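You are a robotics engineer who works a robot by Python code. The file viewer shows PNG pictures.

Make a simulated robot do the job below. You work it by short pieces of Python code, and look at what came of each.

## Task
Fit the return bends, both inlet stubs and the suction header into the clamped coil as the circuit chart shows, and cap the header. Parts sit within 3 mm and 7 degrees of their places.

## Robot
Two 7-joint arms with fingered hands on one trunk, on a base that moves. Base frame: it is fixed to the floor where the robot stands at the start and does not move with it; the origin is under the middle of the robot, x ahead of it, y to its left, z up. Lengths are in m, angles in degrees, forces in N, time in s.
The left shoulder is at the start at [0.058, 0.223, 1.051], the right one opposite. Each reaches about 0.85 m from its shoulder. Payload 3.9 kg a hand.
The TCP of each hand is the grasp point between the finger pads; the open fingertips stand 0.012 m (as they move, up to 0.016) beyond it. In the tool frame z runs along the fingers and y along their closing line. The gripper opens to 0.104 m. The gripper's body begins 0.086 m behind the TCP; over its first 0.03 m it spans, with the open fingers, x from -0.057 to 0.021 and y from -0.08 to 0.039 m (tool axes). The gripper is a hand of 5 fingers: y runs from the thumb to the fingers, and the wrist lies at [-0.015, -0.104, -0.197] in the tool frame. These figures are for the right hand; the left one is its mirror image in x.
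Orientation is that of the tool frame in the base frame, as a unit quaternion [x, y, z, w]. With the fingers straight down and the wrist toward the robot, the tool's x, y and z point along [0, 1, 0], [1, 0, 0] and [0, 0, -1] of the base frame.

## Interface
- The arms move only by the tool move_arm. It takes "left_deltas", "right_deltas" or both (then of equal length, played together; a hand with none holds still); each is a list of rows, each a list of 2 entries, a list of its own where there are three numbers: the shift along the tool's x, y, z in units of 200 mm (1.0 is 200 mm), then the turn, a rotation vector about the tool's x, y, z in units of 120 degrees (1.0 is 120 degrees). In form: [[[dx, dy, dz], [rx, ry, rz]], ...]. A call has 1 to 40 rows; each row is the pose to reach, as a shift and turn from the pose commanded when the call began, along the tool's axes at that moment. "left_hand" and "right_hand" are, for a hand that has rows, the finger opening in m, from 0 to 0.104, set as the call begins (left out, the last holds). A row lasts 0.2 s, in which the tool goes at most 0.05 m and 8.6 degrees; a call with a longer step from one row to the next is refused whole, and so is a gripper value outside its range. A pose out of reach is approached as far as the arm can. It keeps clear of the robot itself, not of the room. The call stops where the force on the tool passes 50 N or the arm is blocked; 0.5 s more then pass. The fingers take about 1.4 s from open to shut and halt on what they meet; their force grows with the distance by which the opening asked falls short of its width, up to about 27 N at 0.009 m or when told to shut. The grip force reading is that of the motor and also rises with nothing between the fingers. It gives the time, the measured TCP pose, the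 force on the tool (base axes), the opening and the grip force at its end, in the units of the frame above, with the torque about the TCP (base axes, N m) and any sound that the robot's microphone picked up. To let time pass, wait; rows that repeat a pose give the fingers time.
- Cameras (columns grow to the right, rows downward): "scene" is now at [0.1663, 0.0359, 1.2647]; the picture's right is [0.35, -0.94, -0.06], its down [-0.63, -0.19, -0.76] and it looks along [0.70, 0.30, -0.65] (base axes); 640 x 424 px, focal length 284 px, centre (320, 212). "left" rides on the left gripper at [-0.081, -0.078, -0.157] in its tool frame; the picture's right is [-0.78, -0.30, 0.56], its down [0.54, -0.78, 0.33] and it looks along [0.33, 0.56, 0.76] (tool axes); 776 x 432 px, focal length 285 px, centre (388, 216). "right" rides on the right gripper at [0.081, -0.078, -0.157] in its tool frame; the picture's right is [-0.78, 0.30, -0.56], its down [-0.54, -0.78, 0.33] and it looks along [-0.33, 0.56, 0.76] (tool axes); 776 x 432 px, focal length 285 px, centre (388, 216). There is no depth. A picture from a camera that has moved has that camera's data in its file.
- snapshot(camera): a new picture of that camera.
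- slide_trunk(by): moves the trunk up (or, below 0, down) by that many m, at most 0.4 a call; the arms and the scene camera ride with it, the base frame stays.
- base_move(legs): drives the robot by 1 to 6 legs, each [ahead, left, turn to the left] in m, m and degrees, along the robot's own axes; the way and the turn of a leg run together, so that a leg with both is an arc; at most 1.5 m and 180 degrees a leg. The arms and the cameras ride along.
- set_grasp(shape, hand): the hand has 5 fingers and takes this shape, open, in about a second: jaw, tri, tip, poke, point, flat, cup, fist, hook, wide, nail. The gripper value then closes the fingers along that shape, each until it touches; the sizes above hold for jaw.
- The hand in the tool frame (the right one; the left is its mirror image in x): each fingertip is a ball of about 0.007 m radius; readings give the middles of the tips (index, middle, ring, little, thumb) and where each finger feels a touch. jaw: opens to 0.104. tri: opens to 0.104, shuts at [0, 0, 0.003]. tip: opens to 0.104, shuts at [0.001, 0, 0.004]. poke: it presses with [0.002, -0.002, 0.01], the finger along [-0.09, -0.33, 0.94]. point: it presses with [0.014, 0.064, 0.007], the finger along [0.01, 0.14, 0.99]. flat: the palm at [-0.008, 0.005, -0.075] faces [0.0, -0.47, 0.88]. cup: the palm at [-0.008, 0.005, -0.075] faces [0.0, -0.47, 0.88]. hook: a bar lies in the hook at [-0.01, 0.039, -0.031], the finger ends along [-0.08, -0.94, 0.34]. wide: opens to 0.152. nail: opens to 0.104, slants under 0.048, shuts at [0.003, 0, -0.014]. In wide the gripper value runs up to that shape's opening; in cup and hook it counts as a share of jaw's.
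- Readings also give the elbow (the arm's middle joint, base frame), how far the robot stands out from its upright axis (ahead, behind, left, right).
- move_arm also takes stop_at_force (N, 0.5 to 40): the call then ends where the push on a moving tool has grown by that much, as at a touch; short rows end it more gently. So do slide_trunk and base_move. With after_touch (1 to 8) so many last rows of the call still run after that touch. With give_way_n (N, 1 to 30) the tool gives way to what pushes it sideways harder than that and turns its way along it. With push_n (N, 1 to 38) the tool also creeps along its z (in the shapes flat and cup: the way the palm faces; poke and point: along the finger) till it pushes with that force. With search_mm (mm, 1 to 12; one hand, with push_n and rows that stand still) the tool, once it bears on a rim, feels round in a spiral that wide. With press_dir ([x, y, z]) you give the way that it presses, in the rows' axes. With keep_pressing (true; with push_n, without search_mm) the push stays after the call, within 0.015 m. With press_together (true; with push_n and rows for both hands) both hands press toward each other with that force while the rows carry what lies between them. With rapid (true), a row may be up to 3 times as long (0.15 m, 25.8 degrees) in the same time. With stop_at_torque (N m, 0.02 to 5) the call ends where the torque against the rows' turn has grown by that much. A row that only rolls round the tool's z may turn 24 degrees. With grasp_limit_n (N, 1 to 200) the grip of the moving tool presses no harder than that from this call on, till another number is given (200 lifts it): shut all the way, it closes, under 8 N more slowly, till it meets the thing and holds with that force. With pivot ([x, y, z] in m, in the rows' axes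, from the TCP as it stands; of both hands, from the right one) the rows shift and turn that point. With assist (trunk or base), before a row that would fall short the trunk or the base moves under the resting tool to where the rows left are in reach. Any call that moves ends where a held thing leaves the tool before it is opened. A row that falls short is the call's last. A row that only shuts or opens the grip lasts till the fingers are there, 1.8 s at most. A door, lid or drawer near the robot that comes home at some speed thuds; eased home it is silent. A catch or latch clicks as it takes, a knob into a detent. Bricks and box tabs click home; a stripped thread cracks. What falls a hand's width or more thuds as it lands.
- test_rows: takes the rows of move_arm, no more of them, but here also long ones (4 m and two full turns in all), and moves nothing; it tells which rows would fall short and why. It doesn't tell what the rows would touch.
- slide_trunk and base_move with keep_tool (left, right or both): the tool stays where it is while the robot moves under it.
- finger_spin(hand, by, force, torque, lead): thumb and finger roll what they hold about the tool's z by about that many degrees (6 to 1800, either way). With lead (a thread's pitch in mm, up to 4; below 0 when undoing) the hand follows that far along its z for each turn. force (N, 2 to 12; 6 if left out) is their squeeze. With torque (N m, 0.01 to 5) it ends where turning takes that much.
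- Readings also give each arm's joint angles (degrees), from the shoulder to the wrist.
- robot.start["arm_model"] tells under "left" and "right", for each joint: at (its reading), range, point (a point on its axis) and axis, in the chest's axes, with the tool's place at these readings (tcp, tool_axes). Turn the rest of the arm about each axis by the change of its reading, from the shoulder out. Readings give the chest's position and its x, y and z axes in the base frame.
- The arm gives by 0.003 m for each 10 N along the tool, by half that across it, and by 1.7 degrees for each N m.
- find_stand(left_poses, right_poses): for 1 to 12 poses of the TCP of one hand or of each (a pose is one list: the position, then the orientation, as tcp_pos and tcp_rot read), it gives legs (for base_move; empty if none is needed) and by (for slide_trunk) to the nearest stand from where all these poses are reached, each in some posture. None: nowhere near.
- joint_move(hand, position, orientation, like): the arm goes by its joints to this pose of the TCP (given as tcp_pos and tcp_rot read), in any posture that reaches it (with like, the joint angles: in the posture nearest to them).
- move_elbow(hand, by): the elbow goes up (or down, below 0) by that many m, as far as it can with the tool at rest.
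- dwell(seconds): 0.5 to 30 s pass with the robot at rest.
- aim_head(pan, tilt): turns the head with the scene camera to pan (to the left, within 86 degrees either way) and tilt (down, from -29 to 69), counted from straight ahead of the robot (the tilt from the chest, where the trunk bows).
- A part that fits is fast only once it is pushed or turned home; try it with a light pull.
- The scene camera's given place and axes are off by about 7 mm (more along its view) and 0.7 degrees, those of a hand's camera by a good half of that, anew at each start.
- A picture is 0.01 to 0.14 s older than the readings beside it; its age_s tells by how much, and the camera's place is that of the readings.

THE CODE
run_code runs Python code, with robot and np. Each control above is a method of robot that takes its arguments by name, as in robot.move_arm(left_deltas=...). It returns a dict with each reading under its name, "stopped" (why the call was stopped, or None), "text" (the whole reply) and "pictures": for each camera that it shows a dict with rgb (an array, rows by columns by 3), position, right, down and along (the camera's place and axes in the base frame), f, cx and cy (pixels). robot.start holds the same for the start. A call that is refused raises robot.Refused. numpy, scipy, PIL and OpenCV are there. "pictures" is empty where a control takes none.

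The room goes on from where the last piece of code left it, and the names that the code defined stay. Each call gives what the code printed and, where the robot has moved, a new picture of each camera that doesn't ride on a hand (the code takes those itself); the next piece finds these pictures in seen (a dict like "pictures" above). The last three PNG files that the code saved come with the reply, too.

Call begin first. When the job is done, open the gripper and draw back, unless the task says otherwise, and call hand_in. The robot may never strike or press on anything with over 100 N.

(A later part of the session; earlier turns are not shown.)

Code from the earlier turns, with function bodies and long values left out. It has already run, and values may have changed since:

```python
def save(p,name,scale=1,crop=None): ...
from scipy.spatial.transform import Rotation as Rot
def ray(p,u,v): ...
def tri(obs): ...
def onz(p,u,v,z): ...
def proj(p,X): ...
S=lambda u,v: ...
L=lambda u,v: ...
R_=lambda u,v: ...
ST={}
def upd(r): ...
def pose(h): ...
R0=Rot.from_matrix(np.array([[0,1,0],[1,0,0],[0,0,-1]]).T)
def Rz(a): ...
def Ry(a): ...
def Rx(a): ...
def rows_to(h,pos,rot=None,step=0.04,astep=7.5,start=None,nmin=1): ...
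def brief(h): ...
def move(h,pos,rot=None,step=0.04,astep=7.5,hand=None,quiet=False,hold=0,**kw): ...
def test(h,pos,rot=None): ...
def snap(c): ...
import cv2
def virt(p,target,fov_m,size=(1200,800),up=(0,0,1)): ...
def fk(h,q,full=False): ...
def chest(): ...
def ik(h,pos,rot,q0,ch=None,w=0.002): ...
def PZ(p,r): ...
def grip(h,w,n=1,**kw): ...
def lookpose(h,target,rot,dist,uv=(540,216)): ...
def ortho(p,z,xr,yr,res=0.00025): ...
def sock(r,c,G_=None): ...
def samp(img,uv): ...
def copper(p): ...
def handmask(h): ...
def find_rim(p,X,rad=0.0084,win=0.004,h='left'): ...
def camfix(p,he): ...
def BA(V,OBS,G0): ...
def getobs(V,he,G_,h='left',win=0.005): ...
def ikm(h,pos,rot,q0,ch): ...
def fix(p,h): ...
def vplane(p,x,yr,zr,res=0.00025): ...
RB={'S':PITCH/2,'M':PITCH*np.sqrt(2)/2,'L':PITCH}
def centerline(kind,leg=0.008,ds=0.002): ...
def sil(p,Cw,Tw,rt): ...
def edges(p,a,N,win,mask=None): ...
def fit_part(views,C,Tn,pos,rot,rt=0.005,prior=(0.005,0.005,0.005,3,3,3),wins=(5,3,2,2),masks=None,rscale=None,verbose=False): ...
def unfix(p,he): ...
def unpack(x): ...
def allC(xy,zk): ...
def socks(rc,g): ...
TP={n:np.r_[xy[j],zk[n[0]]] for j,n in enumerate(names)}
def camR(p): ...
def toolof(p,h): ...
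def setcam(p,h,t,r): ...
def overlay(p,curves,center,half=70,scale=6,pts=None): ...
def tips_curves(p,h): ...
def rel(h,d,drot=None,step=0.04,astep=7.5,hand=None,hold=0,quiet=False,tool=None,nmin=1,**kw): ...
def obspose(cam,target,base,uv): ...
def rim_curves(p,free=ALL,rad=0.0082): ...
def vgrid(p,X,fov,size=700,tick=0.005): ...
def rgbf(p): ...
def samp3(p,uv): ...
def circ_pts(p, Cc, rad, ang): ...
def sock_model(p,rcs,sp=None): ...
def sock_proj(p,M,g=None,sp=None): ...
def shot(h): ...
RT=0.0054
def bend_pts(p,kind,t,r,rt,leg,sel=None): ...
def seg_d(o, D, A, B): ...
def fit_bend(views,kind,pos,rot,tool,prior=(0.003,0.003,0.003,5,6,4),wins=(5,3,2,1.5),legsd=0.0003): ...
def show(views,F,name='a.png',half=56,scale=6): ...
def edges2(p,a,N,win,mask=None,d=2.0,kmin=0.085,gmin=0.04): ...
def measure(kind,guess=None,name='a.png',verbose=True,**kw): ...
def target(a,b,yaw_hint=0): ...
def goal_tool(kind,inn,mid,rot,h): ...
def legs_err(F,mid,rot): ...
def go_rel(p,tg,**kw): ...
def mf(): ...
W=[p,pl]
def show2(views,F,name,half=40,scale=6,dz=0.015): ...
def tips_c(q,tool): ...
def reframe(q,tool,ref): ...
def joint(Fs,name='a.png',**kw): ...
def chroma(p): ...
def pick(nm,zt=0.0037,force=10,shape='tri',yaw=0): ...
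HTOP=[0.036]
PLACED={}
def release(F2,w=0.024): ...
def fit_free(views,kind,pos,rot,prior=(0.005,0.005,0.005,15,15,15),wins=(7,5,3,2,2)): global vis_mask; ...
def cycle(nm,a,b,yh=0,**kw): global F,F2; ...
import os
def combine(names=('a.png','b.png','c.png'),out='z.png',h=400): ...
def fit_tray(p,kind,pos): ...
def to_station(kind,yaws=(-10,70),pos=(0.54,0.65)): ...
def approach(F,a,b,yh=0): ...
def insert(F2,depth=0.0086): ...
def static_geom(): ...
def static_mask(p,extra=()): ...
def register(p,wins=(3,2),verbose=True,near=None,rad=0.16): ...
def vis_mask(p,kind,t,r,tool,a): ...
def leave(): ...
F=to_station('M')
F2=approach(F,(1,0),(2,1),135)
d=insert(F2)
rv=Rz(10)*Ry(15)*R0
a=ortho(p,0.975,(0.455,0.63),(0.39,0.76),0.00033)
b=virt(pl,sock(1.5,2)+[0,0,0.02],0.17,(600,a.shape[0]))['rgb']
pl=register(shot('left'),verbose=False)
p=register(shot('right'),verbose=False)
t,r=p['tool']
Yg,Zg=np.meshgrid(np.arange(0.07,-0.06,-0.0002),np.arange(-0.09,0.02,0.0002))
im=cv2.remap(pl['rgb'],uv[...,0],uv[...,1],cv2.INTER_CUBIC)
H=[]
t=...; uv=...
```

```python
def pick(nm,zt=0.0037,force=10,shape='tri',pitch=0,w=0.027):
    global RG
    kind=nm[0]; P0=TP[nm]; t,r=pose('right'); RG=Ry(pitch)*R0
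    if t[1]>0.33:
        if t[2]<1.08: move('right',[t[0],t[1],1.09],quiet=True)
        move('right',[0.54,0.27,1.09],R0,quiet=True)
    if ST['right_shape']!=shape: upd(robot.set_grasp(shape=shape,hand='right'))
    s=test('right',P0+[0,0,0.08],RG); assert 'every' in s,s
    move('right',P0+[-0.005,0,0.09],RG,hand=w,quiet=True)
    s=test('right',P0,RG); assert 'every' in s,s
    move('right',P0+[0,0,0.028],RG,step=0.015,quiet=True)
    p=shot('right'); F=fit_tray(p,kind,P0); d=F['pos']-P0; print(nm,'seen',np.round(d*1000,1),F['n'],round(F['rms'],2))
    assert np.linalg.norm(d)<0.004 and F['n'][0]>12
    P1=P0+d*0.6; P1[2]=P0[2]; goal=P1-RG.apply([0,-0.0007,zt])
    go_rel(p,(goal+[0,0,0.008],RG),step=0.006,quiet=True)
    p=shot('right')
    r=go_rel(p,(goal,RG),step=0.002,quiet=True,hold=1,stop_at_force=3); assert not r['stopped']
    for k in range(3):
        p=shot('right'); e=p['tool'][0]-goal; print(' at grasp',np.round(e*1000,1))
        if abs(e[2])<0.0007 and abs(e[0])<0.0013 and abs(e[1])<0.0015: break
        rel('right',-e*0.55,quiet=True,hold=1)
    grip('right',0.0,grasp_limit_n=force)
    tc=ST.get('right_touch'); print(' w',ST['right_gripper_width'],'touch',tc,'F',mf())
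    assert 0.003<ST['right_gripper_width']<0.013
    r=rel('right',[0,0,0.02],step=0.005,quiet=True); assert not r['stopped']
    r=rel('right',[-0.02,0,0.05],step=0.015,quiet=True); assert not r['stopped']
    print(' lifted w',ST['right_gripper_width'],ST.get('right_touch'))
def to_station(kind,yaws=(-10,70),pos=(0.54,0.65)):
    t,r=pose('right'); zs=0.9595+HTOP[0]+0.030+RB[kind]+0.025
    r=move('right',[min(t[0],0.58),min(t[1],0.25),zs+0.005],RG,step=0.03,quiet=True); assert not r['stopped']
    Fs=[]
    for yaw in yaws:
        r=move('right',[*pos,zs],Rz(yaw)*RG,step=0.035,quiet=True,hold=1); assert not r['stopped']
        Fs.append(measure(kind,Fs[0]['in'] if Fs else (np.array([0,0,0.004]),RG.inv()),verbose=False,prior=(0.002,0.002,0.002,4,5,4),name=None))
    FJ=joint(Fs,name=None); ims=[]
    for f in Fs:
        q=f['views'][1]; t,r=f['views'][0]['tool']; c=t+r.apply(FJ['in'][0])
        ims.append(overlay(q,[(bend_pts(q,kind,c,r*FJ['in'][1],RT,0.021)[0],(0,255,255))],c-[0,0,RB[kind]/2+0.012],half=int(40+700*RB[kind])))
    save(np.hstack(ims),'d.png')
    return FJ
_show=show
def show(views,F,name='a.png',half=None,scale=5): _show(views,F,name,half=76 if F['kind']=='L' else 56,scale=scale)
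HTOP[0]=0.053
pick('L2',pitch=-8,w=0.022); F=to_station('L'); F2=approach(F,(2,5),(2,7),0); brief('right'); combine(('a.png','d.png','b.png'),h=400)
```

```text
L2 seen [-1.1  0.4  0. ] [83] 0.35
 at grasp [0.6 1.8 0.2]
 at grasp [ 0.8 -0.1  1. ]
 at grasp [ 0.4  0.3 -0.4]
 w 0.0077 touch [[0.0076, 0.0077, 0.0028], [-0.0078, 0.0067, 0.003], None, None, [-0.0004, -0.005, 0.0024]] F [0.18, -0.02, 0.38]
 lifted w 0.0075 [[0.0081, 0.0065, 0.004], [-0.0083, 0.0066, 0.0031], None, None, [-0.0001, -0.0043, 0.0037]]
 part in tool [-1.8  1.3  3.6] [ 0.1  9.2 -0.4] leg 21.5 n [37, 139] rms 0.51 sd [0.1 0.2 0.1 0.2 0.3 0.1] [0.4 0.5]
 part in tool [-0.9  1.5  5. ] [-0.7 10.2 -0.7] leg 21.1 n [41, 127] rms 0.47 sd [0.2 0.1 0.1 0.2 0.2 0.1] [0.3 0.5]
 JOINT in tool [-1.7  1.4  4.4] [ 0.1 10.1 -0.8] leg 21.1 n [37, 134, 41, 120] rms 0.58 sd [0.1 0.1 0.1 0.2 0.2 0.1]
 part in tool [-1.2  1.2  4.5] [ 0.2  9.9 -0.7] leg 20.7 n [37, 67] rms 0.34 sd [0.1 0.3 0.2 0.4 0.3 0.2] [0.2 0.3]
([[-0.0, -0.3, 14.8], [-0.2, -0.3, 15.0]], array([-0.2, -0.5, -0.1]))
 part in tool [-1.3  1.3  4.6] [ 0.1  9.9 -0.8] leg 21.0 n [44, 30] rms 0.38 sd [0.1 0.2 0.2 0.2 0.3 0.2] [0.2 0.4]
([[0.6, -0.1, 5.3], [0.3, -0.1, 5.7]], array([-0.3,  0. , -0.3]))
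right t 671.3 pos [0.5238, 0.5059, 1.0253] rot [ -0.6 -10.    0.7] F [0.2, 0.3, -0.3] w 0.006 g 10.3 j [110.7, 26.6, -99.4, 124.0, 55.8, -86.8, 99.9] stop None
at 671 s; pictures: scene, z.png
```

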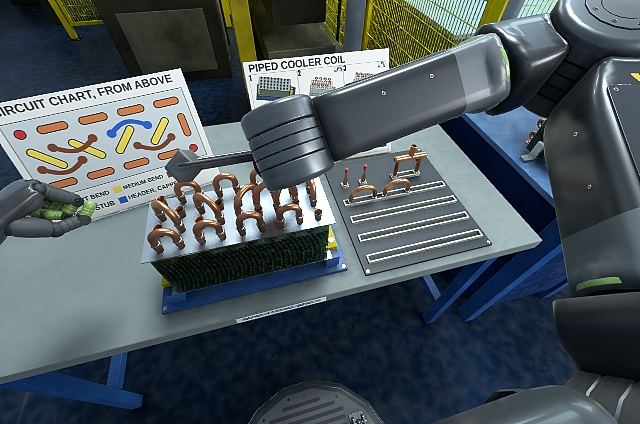

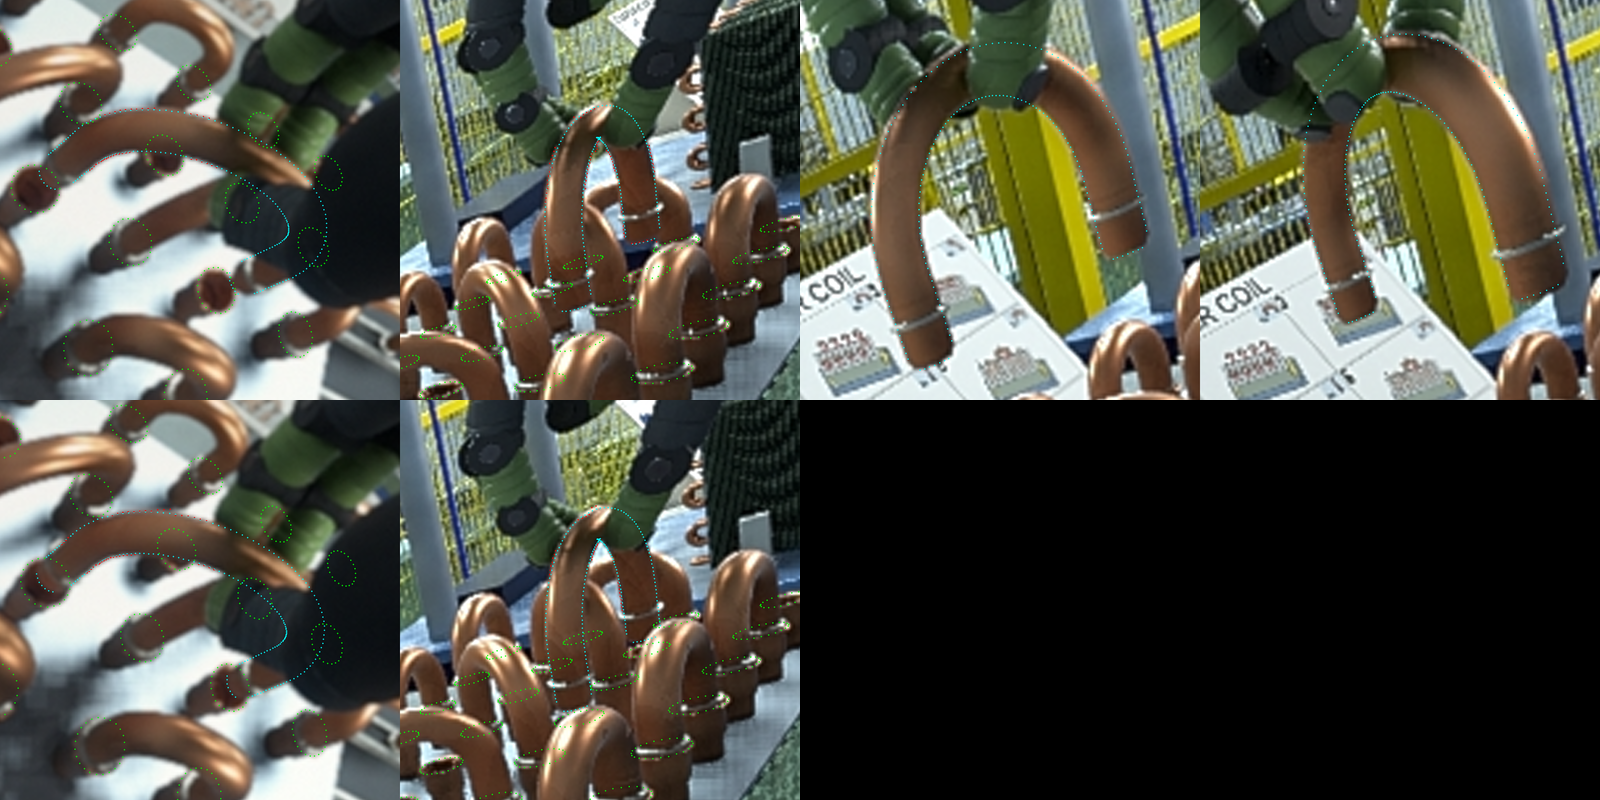

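```python
d=insert(F2,0.0072); assert d<-0.005
release(F2,w=0.021); os.rename('c.png','e.png'); leave()
pick('L1',pitch=-8,w=0.022); F=to_station('L'); F2=approach(F,(1,1),(1,3),0); brief('right'); combine(('a.png','d.png','b.png','e.png'),h=400)
```

```text
leg ends at -6.7 F [-0.19, 0.14, -0.29] [-0.11, 0.04, -0.31] None [[0.0075, 0.0071, 0.0039], [-0.0091, 0.0063, 0.0038], None, None, [0.0001, -0.0054, 0.0029]]
 SEAT [ 0.  -2.5 -0.4] [ 3.9 -0.4 -0.5] [60, 49] [0.2 0.9 0.4 1.5 0.6 0.3]
L1 seen [-1.4  0.7  0. ] [82] 0.46
 at grasp [-0.3 -0.8 -1.2]
 at grasp [0.8 0.2 0.2]
 w 0.01 touch [[0.0088, 0.0049, 0.0036], [-0.0093, 0.0047, 0.004], None, None, [-0.0003, -0.007, 0.0034]] F [0.05, -0.09, -0.09]
 lifted w 0.009 [[0.0085, 0.0053, 0.0047], [-0.0092, 0.0053, 0.0045], None, None, [-0.0001, -0.0076, 0.0036]]
 part in tool [-1.8 -1.5  4.5] [0.7 7.8 0.2] leg 21.5 n [37, 150] rms 0.5 sd [0.1 0.2 0.1 0.2 0.2 0.1] [0.3 0.5]
 part in tool [-0.9 -1.4  5.5] [0.  8.4 0.3] leg 21.2 n [40, 143] rms 0.5 sd [0.2 0.1 0.1 0.2 0.2 0.1] [0.3 0.4]
 JOINT in tool [-1.5 -1.5  4.9] [0.7 8.2 0.1] leg 21.4 n [36, 153, 39, 140] rms 0.52 sd [0.1 0.1 0.1 0.1 0.2 0.1]
 part in tool [-2.3 -1.8  4.5] [-0.1  6.2 -0.2] leg 20.8 n [42, 79] rms 0.34 sd [0.2 0.5 0.2 0.6 0.6 0.2] [0.1 0.2]
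([[2.3, -1.1, 16.4], [1.7, -1.1, 17.2]], array([-0.7, -2.2, -0.5]))
 part in tool [-2.5 -1.9  4.5] [-0.3  6.2 -0.3] leg 20.9 n [53, 37] rms 0.44 sd [0.1 0.2 0.2 0.3 0.3 0.2] [0.2 0.3]
([[-1.0, -0.8, 5.0], [-1.2, -0.8, 5.6]], array([-0.5,  0.1, -0.2]))
 part in tool [-2.4 -1.6  4.5] [-0.3  6.2  0.3] leg 20.9 n [53, 45] rms 0.36 sd [0.1 0.2 0.2 0.3 0.3 0.3] [0.2 0.2]
([[0.5, -0.5, 5.3], [1.0, -0.5, 5.9]], array([-0.5,  0. ,  0.4]))
 part in tool [-2.2 -1.5  4.7] [0.1 6.2 0.9] leg 21.0 n [50, 46] rms 0.43 sd [0.2 0.2 0.2 0.2 0.3 0.3] [0.1 0.2]
([[0.0, 0.9, 5.1], [1.3, 0.9, 5.3]], array([-0.2, -0.1,  1. ]))
right t 709.3 pos [0.5615, 0.6482, 1.0261] rot [-0.2 -6.4  0.2] F [-0.5, -0.1, 0.2] w 0.0095 g 10.2 j [106.6, 1.5, -97.1, 94.4, 60.2, -85.3, 95.7] stop None
at 709 s; pictures: scene, z.png
```

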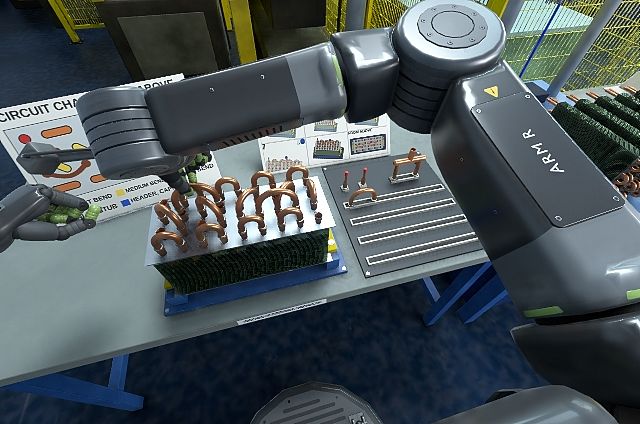

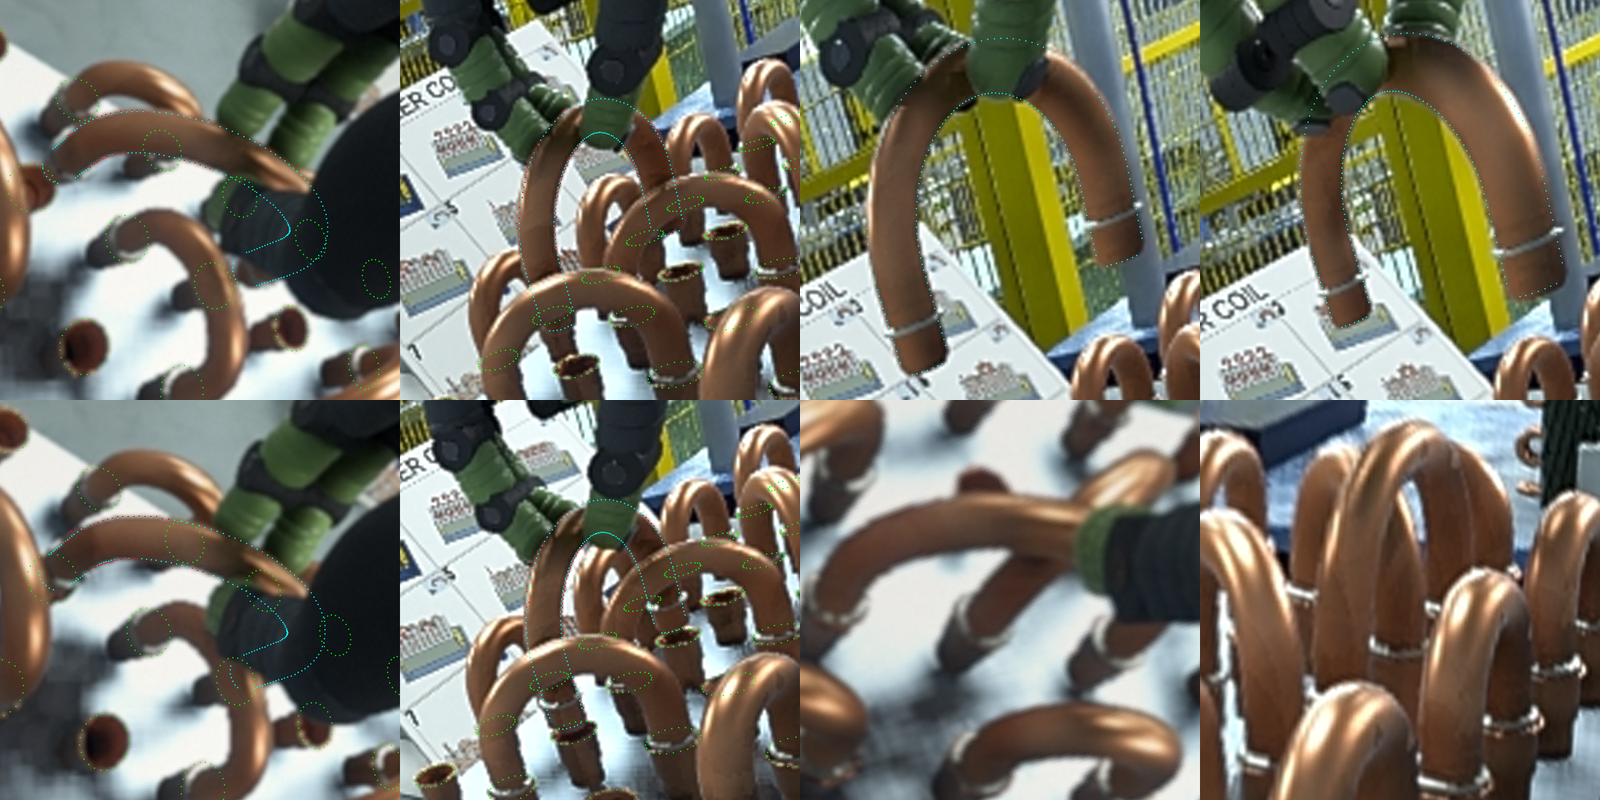

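```python
d=insert(F2,0.0075); assert d<-0.005
release(F2,w=0.021); os.rename('c.png','e.png'); leave()
pick('L0',pitch=-8,w=0.022); F=to_station('L'); F2=approach(F,(2,0),(2,2),0); brief('right'); combine(('a.png','d.png','b.png','e.png'),h=400)
```

```text
leg ends at -8.7 F [0.35, 0.02, -0.06] [0.15, -0.74, 0.47] None [[0.0085, 0.0046, 0.0042], [-0.0096, 0.0041, 0.0035], None, None, [-0.0001, -0.0072, 0.003]]
 SEAT [ 0.3 -1.4 -0.9] [ 0.7 -1.8  0. ] [64, 81] [0.2 0.8 0.2 1.4 0.5 0.3]
L0 seen [-1.1  1.7  0. ] [84] 0.28
 at grasp [ 0.6 -1.2 -0.3]
 w 0.0092 touch [[0.0085, 0.0062, 0.0034], [-0.0088, 0.0063, 0.0039], None, None, [-0.0004, -0.0064, 0.0031]] F [-0.11, 0.22, 0.31]
 lifted w 0.0091 [[0.0088, 0.0062, 0.0039], [-0.0084, 0.0062, 0.0036], None, None, [0.0001, -0.0062, 0.0027]]
 part in tool [-0.5 -0.2  4.8] [1.7 8.7 2. ] leg 21.4 n [36, 134] rms 0.45 sd [0.1 0.2 0.1 0.2 0.2 0.1] [0.3 0.5]
 part in tool [-0.1  0.1  6.6] [-1.4  6.4 -1.6] leg 21.0 n [39, 139] rms 0.47 sd [0.1 0.1 0.1 0.2 0.2 0.1] [0.3 0.4]
 JOINT in tool [-0.4  0.1  6.4] [-1.2  6.5 -1.2] leg 21.3 n [37, 112, 44, 142] rms 0.86 sd [0.1 0.1 0.1 0.2 0.2 0.1]
 part in tool [-0.6 -0.2  5.7] [ 0.   6.4 -0.3] leg 21.0 n [31, 30] rms 0.44 sd [0.3 0.3 0.4 0.5 0.5 0.7] [0.1 0.3]
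([[-1.0, 1.7, 17.8], [0.2, 1.7, 16.2]], array([1.3, 0. , 1. ]))
 part in tool [-0.7 -0.2  5.6] [ 0.1  6.3 -0.3] leg 21.0 n [44, 18] rms 0.3 sd [0.2 0.2 0.2 0.2 0.3 0.2] [0.1 0.4]
([[0.8, -0.1, 4.9], [0.7, -0.1, 4.7]], array([ 0.2, -0.2, -0.1]))
right t 746.7 pos [0.5248, 0.6785, 1.0259] rot [ 0.1 -6.4  0.3] F [-0.7, 0.3, -0.9] w 0.0088 g 10.0 j [104.8, -3.7, -94.7, 95.3, 58.9, -90.4, 100.2] stop None
at 747 s; pictures: scene, z.png
```

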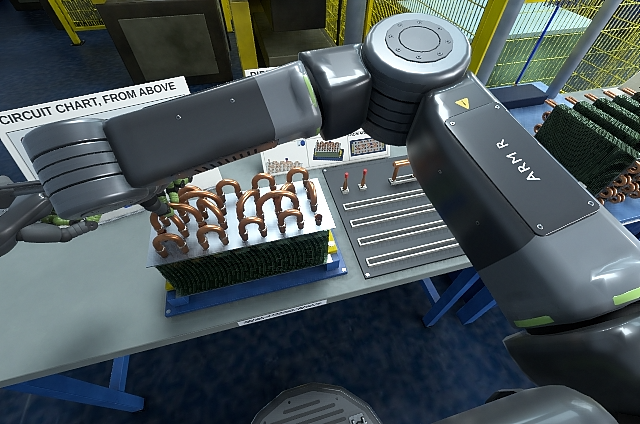

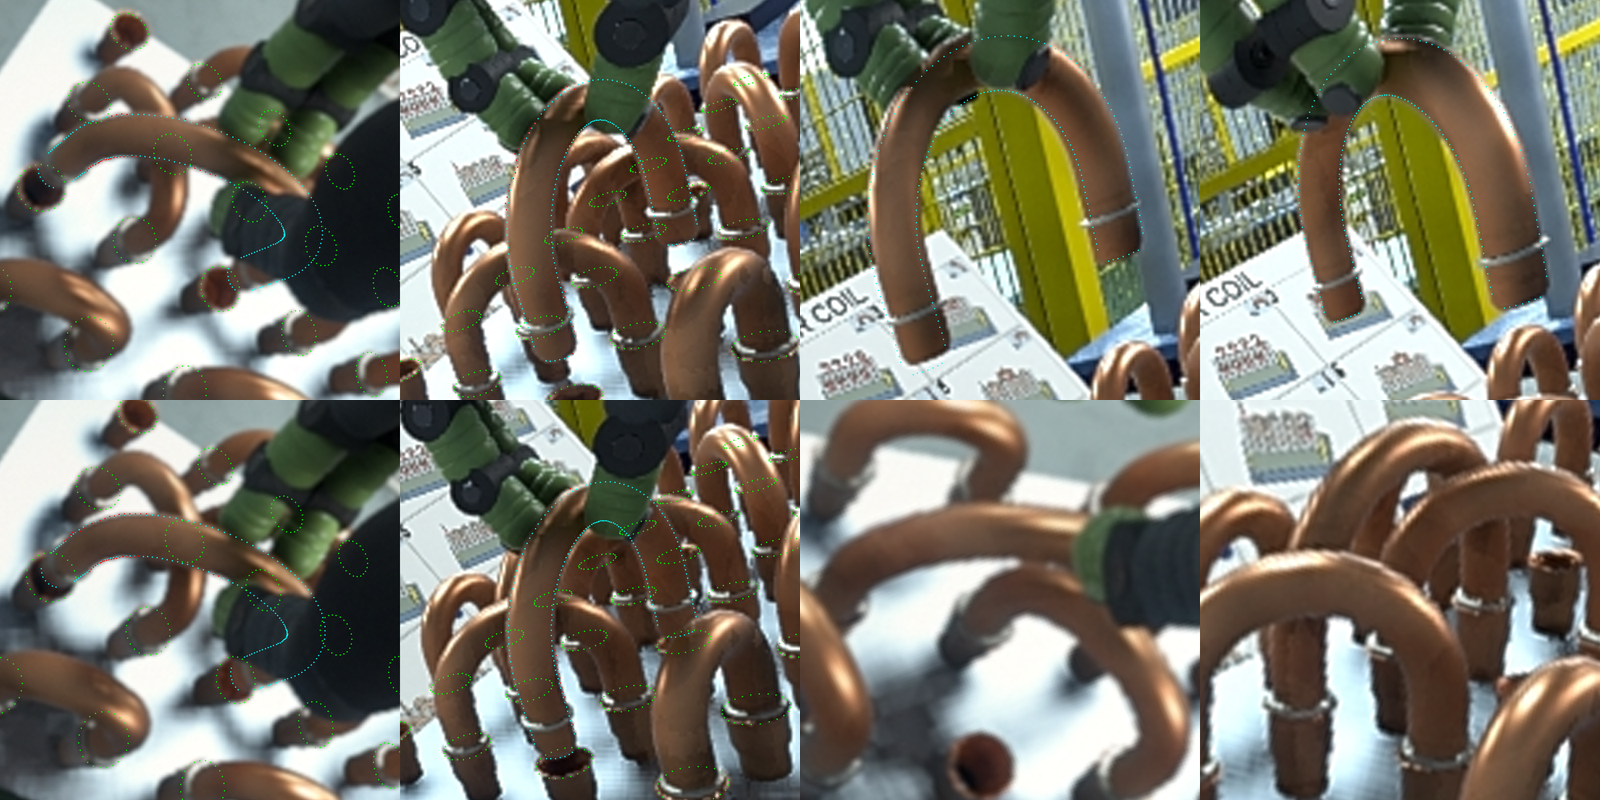

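```python
d=insert(F2,0.0072); assert d<-0.005
release(F2,w=0.020); os.remove('c.png')
rel('right',[0,0,0.04],quiet=True)
def survey(views):
    W=[]
    for rv,dist,tg,uv in views:
        t=lookpose('right',tg,rv,dist,uv); t[2]=max(t[2],0.9595+HTOP[0]+0.04)
        if 'every' not in test('right',t,rv): print('skip',t); continue
        move('right',t,rv,quiet=True); W.append(register(shot('right'),verbose=False))
    W.append(register(shot('left'),verbose=False)); return W
SV=[(Rz(10)*Ry(15)*R0,0.27,[0.543,0.64,0.98],(230,200)),(Rz(0)*Ry(-20)*R0,0.27,[0.543,0.64,0.98],(230,170)),(Rz(0)*Ry(-20)*R0,0.27,[0.543,0.50,0.98],(230,170)),(Rz(10)*Ry(15)*R0,0.27,[0.543,0.50,0.98],(230,200))]
W=survey(SV)
def check(W):
    global vis_mask
    for (a,b),k in list(PLACED.items()):
        if k not in RB: continue
        mid,rot=target(a,b); zt=RB[k]+0.012
        FS=fit_free(W,k,mid+[0,0,zt],rot,prior=(0.002,0.002,0.002,2,3,2),wins=(2.5,2))
        print(k,a,b,np.round((FS['pos']-mid-[0,0,zt])*1000,1),np.round((rot.inv()*FS['rot']).as_rotvec(degrees=True),1),sum(FS['n']))
check(W)
save(np.vstack([virt(W[1],[0.543,0.65,0.975],0.2,(1300,620))['rgb'],virt(W[2],[0.543,0.50,0.975],0.2,(1300,620))['rgb']]),'a.png')
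```

```text
right t 748.8 pos [0.5246, 0.6804, 1.021] rot [ 0.2 -6.5  0.3] F [-0.6, -0.1, 0.8] w 0.008 g 10.3 j [101.1, -3.6, -92.7, 95.5, 55.5, -92.6, 99.1] stop stopped in row 8 (right hand): the force on the tool changed by as much as was asked; the commanded pose now lies on the row's line, as far along as the tool got
 leg ends at -1.6 F [-0.11, 0.22, 0.31] [-0.11, 0.22, 0.31] stopped in row 8 (right hand): the force on the tool changed by as much as was asked; the commanded pose now lies on the row's line, as far along as the tool got [[0.009, 0.0056, 0.0036], [-0.0087, 0.0055, 0.0047], None, None, [-0.0002, -0.0063, 0.0039]]
Traceback (most recent call last):
  File "code75", line 2, in <module>
    d=insert(F2,0.0072); assert d<-0.005
                                ^^^^^^^^
AssertionError
at 749 s; pictures: scene
```

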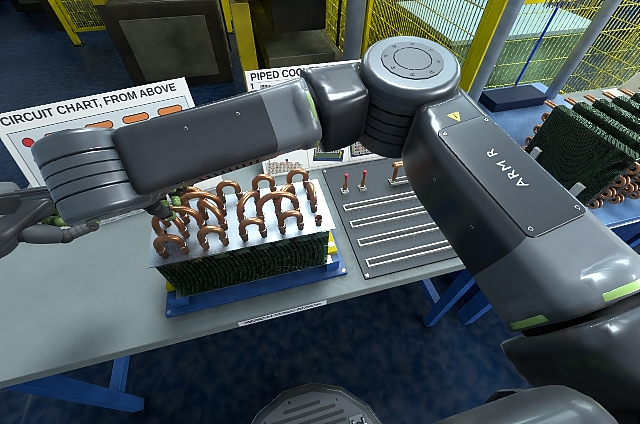

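```python
a,b,mid,rot=F2['tgt']
r=upd(robot.dwell(seconds=0.6)); print(mf(),ST['right_torque'],ST['left_mean force'])
F3=measure('L',F2['in'],name=None,verbose=True,prior=(0.0005,0.0005,0.0006,0.7,0.8,0.8),wins=(2.5,2,1.5)); print(legs_err(F3,mid,rot))
p,pl=F3['views']
ims=[overlay(q,[(bend_pts(q,'L',F3['pos'],F3['rot'],RT,0.021)[0],(0,255,255))]+rim_curves(q,[a,b],0.0076),F3['pos']-[0,0,0.03],half=76,scale=5) for q in (p,pl)]
save(np.hstack(ims),'a.png')
t,r=p['tool']; print('right cam',p['position'],'left cam',pl['position'])
upd(robot.aim_head(pan=35,tilt=35)); s=snap('scene'); save(s,'b.png',2,(80,40,560,380)); upd(robot.aim_head(pan=-5,tilt=48))
```

```text
[0.0, 0.02, 0.44] [-0.05, 0.02, 0.03] [0.18, 0.26, 0.13]
 reg right 86 110 [ 0.3 -1.3  0.3] [ 0.04 -0.   -0.02] bias [0.05 0.5 ] rms 0.34
 reg left 136 100 [-0.4  0.4  0.6] [ 0.25 -0.14 -0.06] bias [0.37 0.29] rms 0.57
 part in tool [-0.3 -0.   5.1] [0.7 8.7 2.3] leg 21.0 n [47, 16] rms 0.18 sd [0.4 0.4 0.6 0.7 0.9 0.7] [0.2 0.4]
([[-3.2, 0.8, 0.7], [-0.1, 0.8, -0.3]], array([0.8, 2.2, 2.5]))
right cam [0.4247 0.7544 1.1698] left cam [0.3962 0.8624 1.0849]
at 752 s; pictures: scene, a.png, b.png
```

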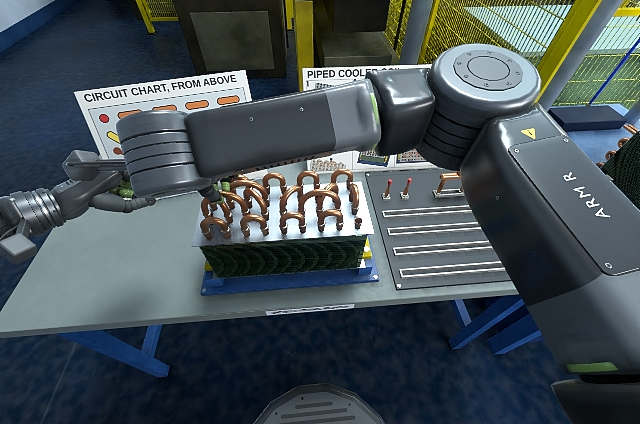

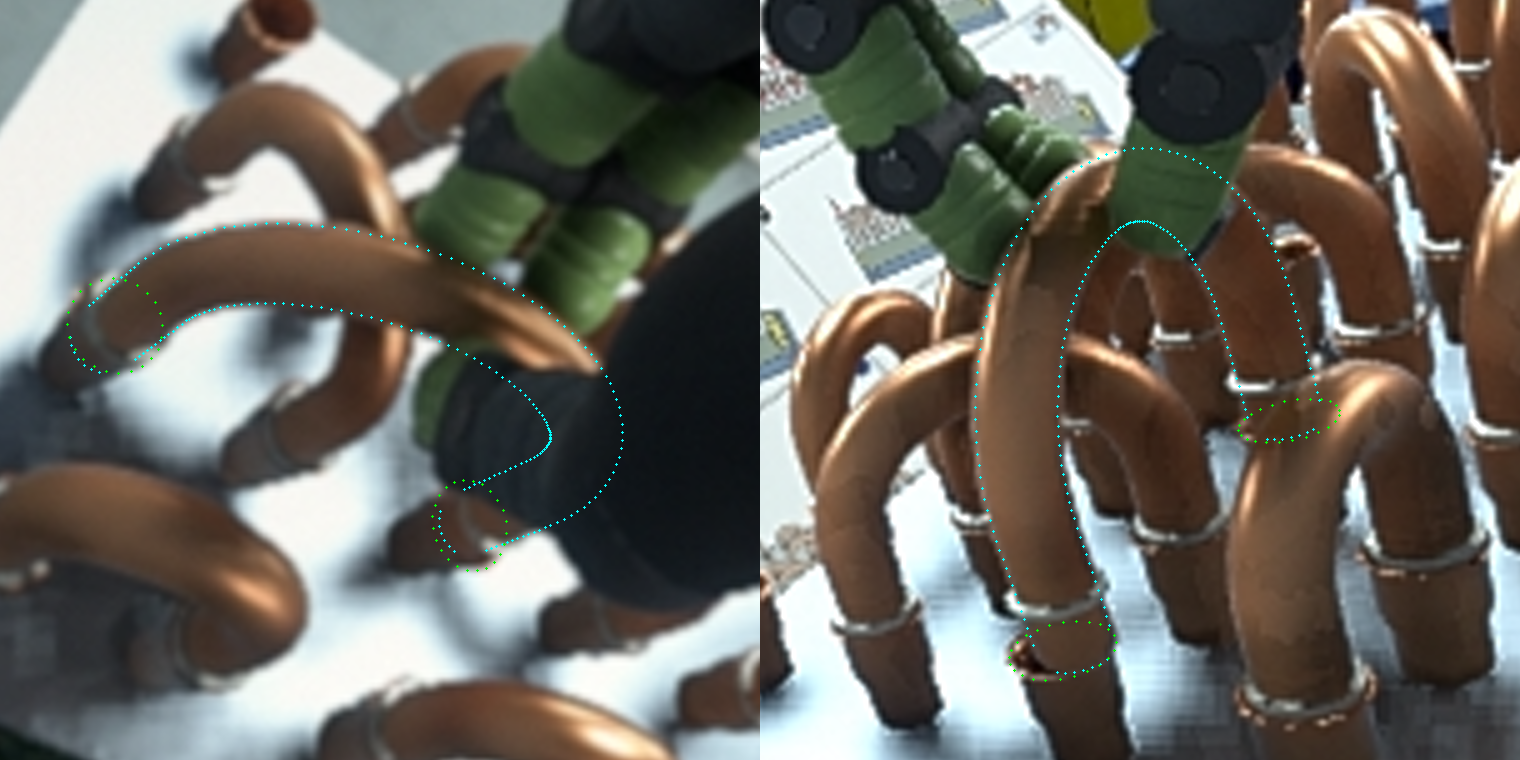

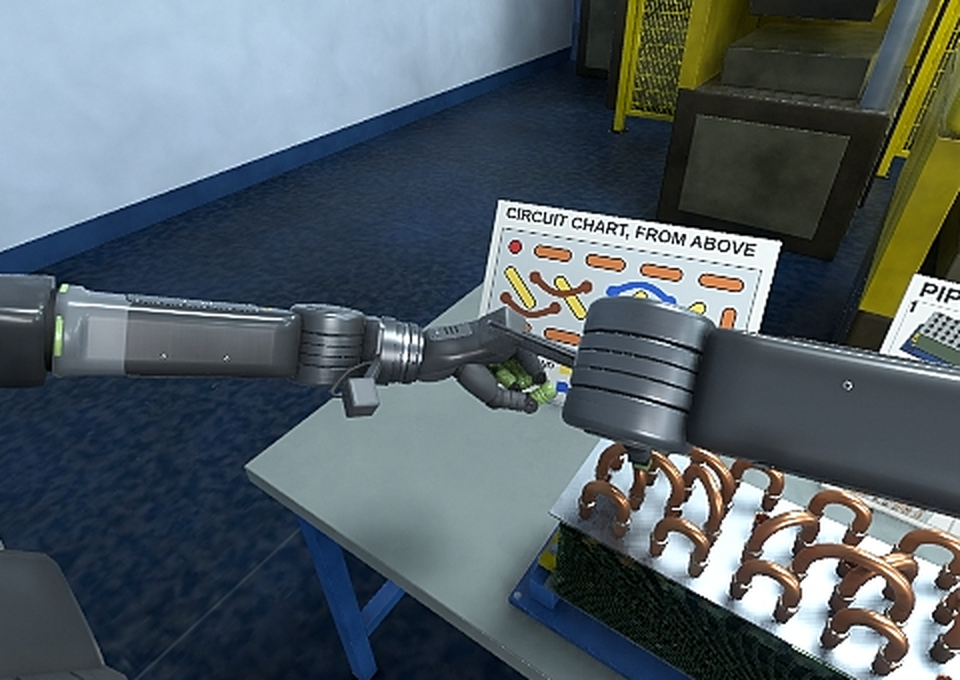

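```python
rel('right',[0,0,0.004],step=0.001,hold=2,quiet=True)
Fc=F3
for k in range(4):
    Fc=measure('L',Fc['in'],name=None,verbose=False,prior=(0.0006,0.0006,0.0006,0.7,1.2,1.2),wins=(4,3,2,1.5)); e=legs_err(Fc,mid,rot); print(e)
    if np.abs(np.array(e[0])[:,:2]).max()<0.9 and e[0][0][2]<4.5: break
    p=Fc['views'][0]; t,r=p['tool']; tg=goal_tool('L',Fc['in'],mid,rot,0.003)
    fac=1.0 if k==0 else 0.6
    go_rel(p,(t+(tg[0]-t)*fac,Rot.from_rotvec((tg[1]*r.inv()).as_rotvec()*fac)*r),step=0.001,astep=0.7,hold=2,quiet=True,stop_at_force=3)
Fc['tgt']=F2['tgt']; Fc['err']=np.array(e[0]); p,pl=Fc['views']
ims=[overlay(q,[(bend_pts(q,'L',Fc['pos'],Fc['rot'],RT,0.021)[0],(0,255,255))]+rim_curves(q,[a,b],0.0076),Fc['pos']-[0,0,0.03],half=76,scale=5) for q in (p,pl)]
save(np.hstack(ims),'a.png')
```

```text
part in tool [-0.  0.  5.] [0.8 8.5 2. ] leg 21.0 n [48, 14] rms 0.15 sd [0.3 0.4 0.5 0.6 0.7 0.6] [0.1 0.2]
([[-3.5, 1.1, 4.3], [-0.8, 1.2, 3.1]], array([0.9, 2. , 2.2]))
 part in tool [-0.  -0.6  5.2] [ 1.5  7.4 -2. ] leg 21.0 n [36, 17] rms 0.26 sd [0.4 0.4 0.5 0.8 0.6 0.3] [0.1 0.3]
([[2.3, 1.6, 4.2], [-2.5, 1.7, 2.7]], array([ 1.2, -0.9, -3.9]))
 part in tool [-0.5 -0.8  5.1] [ 1.5  6.5 -1.3] leg 21.0 n [38, 17] rms 0.34 sd [0.4 0.4 0.5 0.6 0.7 0.4] [0.1 0.5]
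([[2.5, -0.0, 3.1], [1.5, -0.0, 2.5]], array([ 0.4, -1.8, -0.8]))
 part in tool [-0.6 -0.8  5. ] [ 1.6  6.6 -0.3] leg 21.0 n [47, 16] rms 0.19 sd [0.4 0.3 0.5 0.6 0.6 0.6] [0.2 0.3]
([[0.6, -0.6, 2.2], [1.4, -0.6, 2.4]], array([-0.1, -0.4,  0.7]))
at 759 s; pictures: scene, a.png
```

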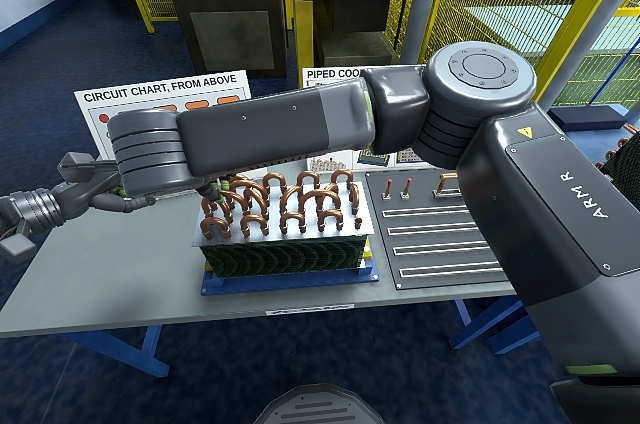

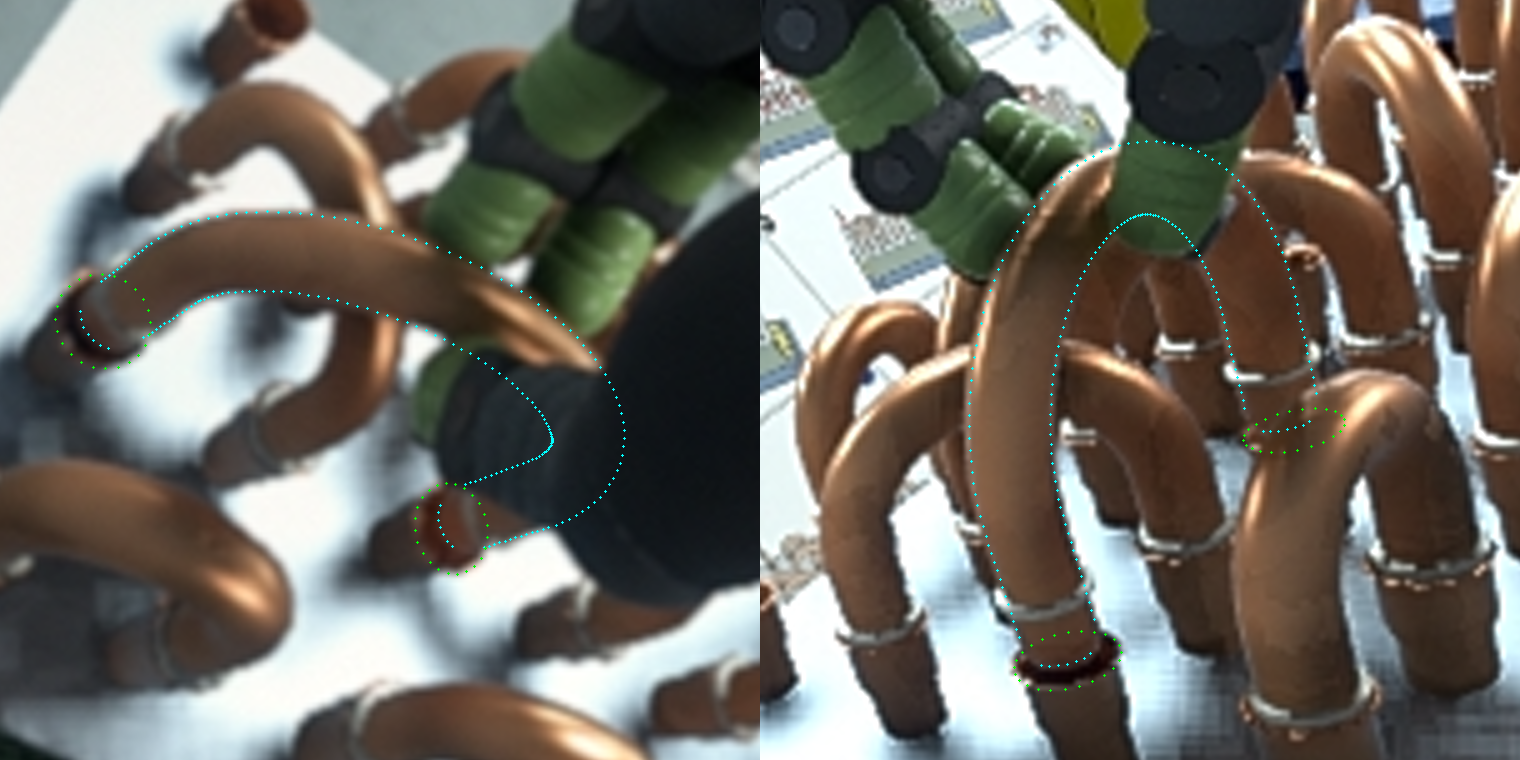

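```python
d=insert(Fc,0.0072)
F3=measure('L',Fc['in'],name=None,verbose=False,prior=(0.0005,0.0005,0.0006,0.7,0.8,0.8),wins=(2.5,2,1.5)); print(legs_err(F3,mid,rot))
ims=[overlay(q,[],F3['pos']-[0,0,0.03],half=76,scale=4) for q in F3['views']]
save(np.hstack(ims),'a.png')
```

```text
leg ends at -6.0 F [0.08, 0.29, 0.05] [0.13, -0.06, -0.19] None [[0.009, 0.0048, 0.0041], [-0.0093, 0.0047, 0.004], None, None, [0.0003, -0.0068, 0.0039]]
 part in tool [-0.5 -0.8  4.8] [ 1.8  6.6 -0.3] leg 21.0 n [46, 27] rms 0.3 sd [0.3 0.4 0.4 0.6 0.5 0.3] [0.1 0.1]
([[-0.6, 0.7, -5.4], [-0.4, 0.7, -5.5]], array([ 0.1, -0.3,  0.2]))
at 762 s; pictures: scene, a.png
```

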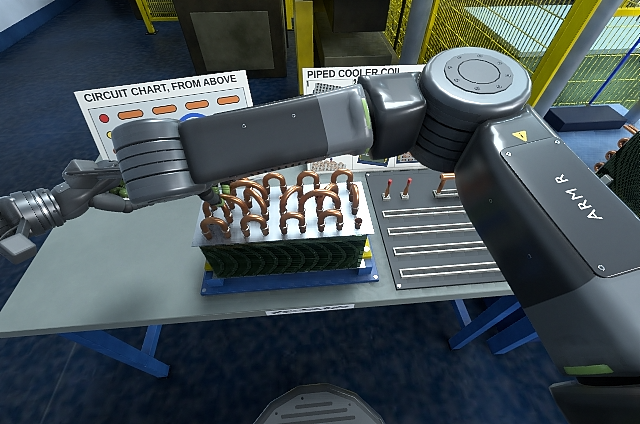

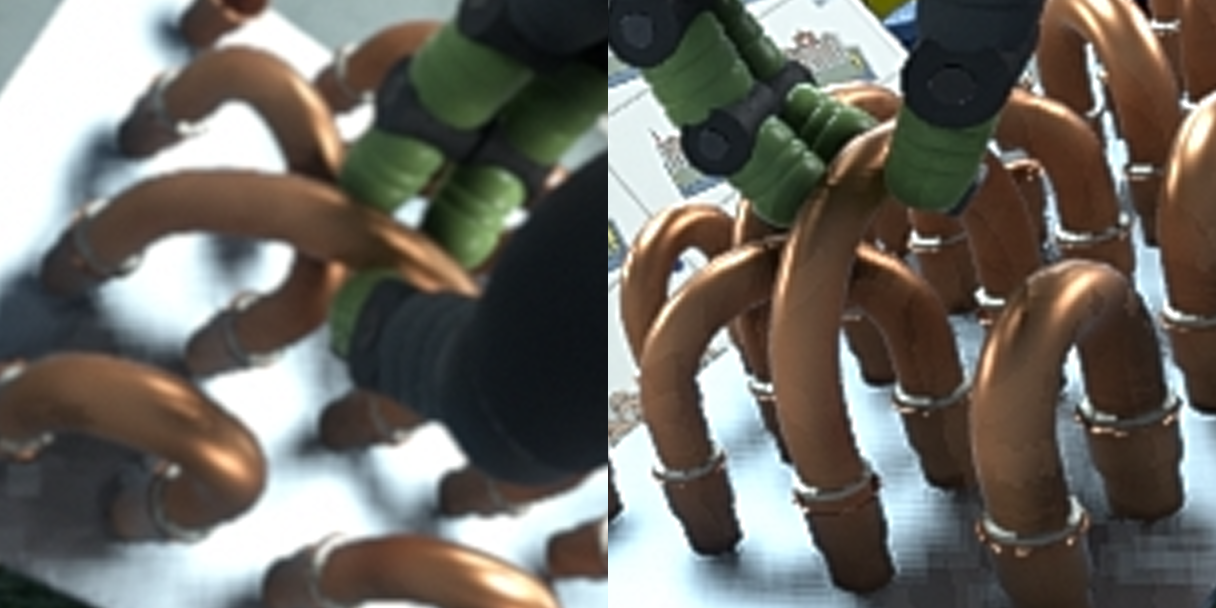

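```python
rel('right',[0,0,-0.0015],step=0.001,hold=1,quiet=True,stop_at_force=3)
release(Fc,w=0.020); os.remove('c.png')
rel('right',[0,0,0.04],quiet=True)
def survey(views):
    W=[]
    for rv,dist,tg,uv in views:
        t=lookpose('right',tg,rv,dist,uv); t[2]=max(t[2],0.9595+HTOP[0]+0.04)
        if 'every' not in test('right',t,rv): print('skip',t); continue
        move('right',t,rv,quiet=True); W.append(register(shot('right'),verbose=False))
    W.append(register(shot('left'),verbose=False)); return W
SV=[(Rz(10)*Ry(15)*R0,0.27,[0.543,0.64,0.98],(230,200)),(Rz(0)*Ry(-20)*R0,0.27,[0.543,0.64,0.98],(230,170)),(Rz(0)*Ry(-20)*R0,0.27,[0.543,0.50,0.98],(230,170)),(Rz(10)*Ry(15)*R0,0.27,[0.543,0.50,0.98],(230,200))]
W=survey(SV)
def check(W):
    for (a,b),k in list(PLACED.items()):
        if k not in RB: continue
        mid,rot=target(a,b); zt=RB[k]+0.012
        FS=fit_free(W,k,mid+[0,0,zt],rot,prior=(0.002,0.002,0.002,2,3,2),wins=(2.5,2))
        print(k,a,b,np.round((FS['pos']-mid-[0,0,zt])*1000,1),np.round((rot.inv()*FS['rot']).as_rotvec(degrees=True),1),sum(FS['n']))
check(W)
save(np.vstack([virt(W[1],[0.543,0.65,0.975],0.2,(1000,560))['rgb'],virt(W[2],[0.543,0.50,0.975],0.2,(1000,560))['rgb']]),'a.png')
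```

```text
SEAT [ 0.1 -0.3 -0.2] [-0.2 -0.2  0.2] [65, 33] [0.2 0.7 0.4 1.3 0.5 0.3]
skip [0.4747 0.376  1.0525]
S (0, 7) (0, 8) [-0.2 -0.6  0.6] [-1.  -3.4 -2.1] 95
S (0, 5) (0, 6) [ 0.1 -0.2  0.3] [1.1 0.  0.1] 207
S (1, 8) (2, 8) [-0.8 -0.  -0.3] [ 1.2 -0.3 -0.1] 116
S (0, 1) (0, 2) [-0.2 -1.5  0.1] [ 5.1 -0.4 -0.7] 155
S (3, 6) (3, 7) [-0.   0.2 -0.5] [-0.   0.3 -0.6] 131
S (3, 4) (3, 5) [-0.  -0.3  0.2] [ 2.  -0.9  0.2] 149
S (3, 2) (3, 3) [ 0.1 -0.2 -0.1] [ 1.1 -0.1 -0.7] 146
S (3, 0) (3, 1) [-0.3 -0.4  0.4] [ 1.  -0.5 -0.1] 159
M (2, 6) (1, 7) [ 1.1 -1.2  0.1] [ 1.8 -0.2  0.1] 136
M (2, 4) (1, 5) [-0.4  0.3  0.2] [-0.  -0.6 -0.6] 247
M (1, 2) (2, 3) [ 0.1  0.5 -0. ] [-0.6  0.1  0.3] 227
M (1, 0) (2, 1) [ 0.  -0.2  0.3] [-0.   0.3 -0.1] 139
L (2, 5) (2, 7) [-0.1 -2.3 -0.2] [ 4.3 -0.2 -0.2] 247
L (1, 1) (1, 3) [-0.2 -0.4  0.3] [ 0.5 -0.1 -0. ] 272
L (2, 0) (2, 2) [ 0.1 -0.6  0.2] [0.6 0.  0.3] 231
at 771 s; pictures: scene, a.png
```

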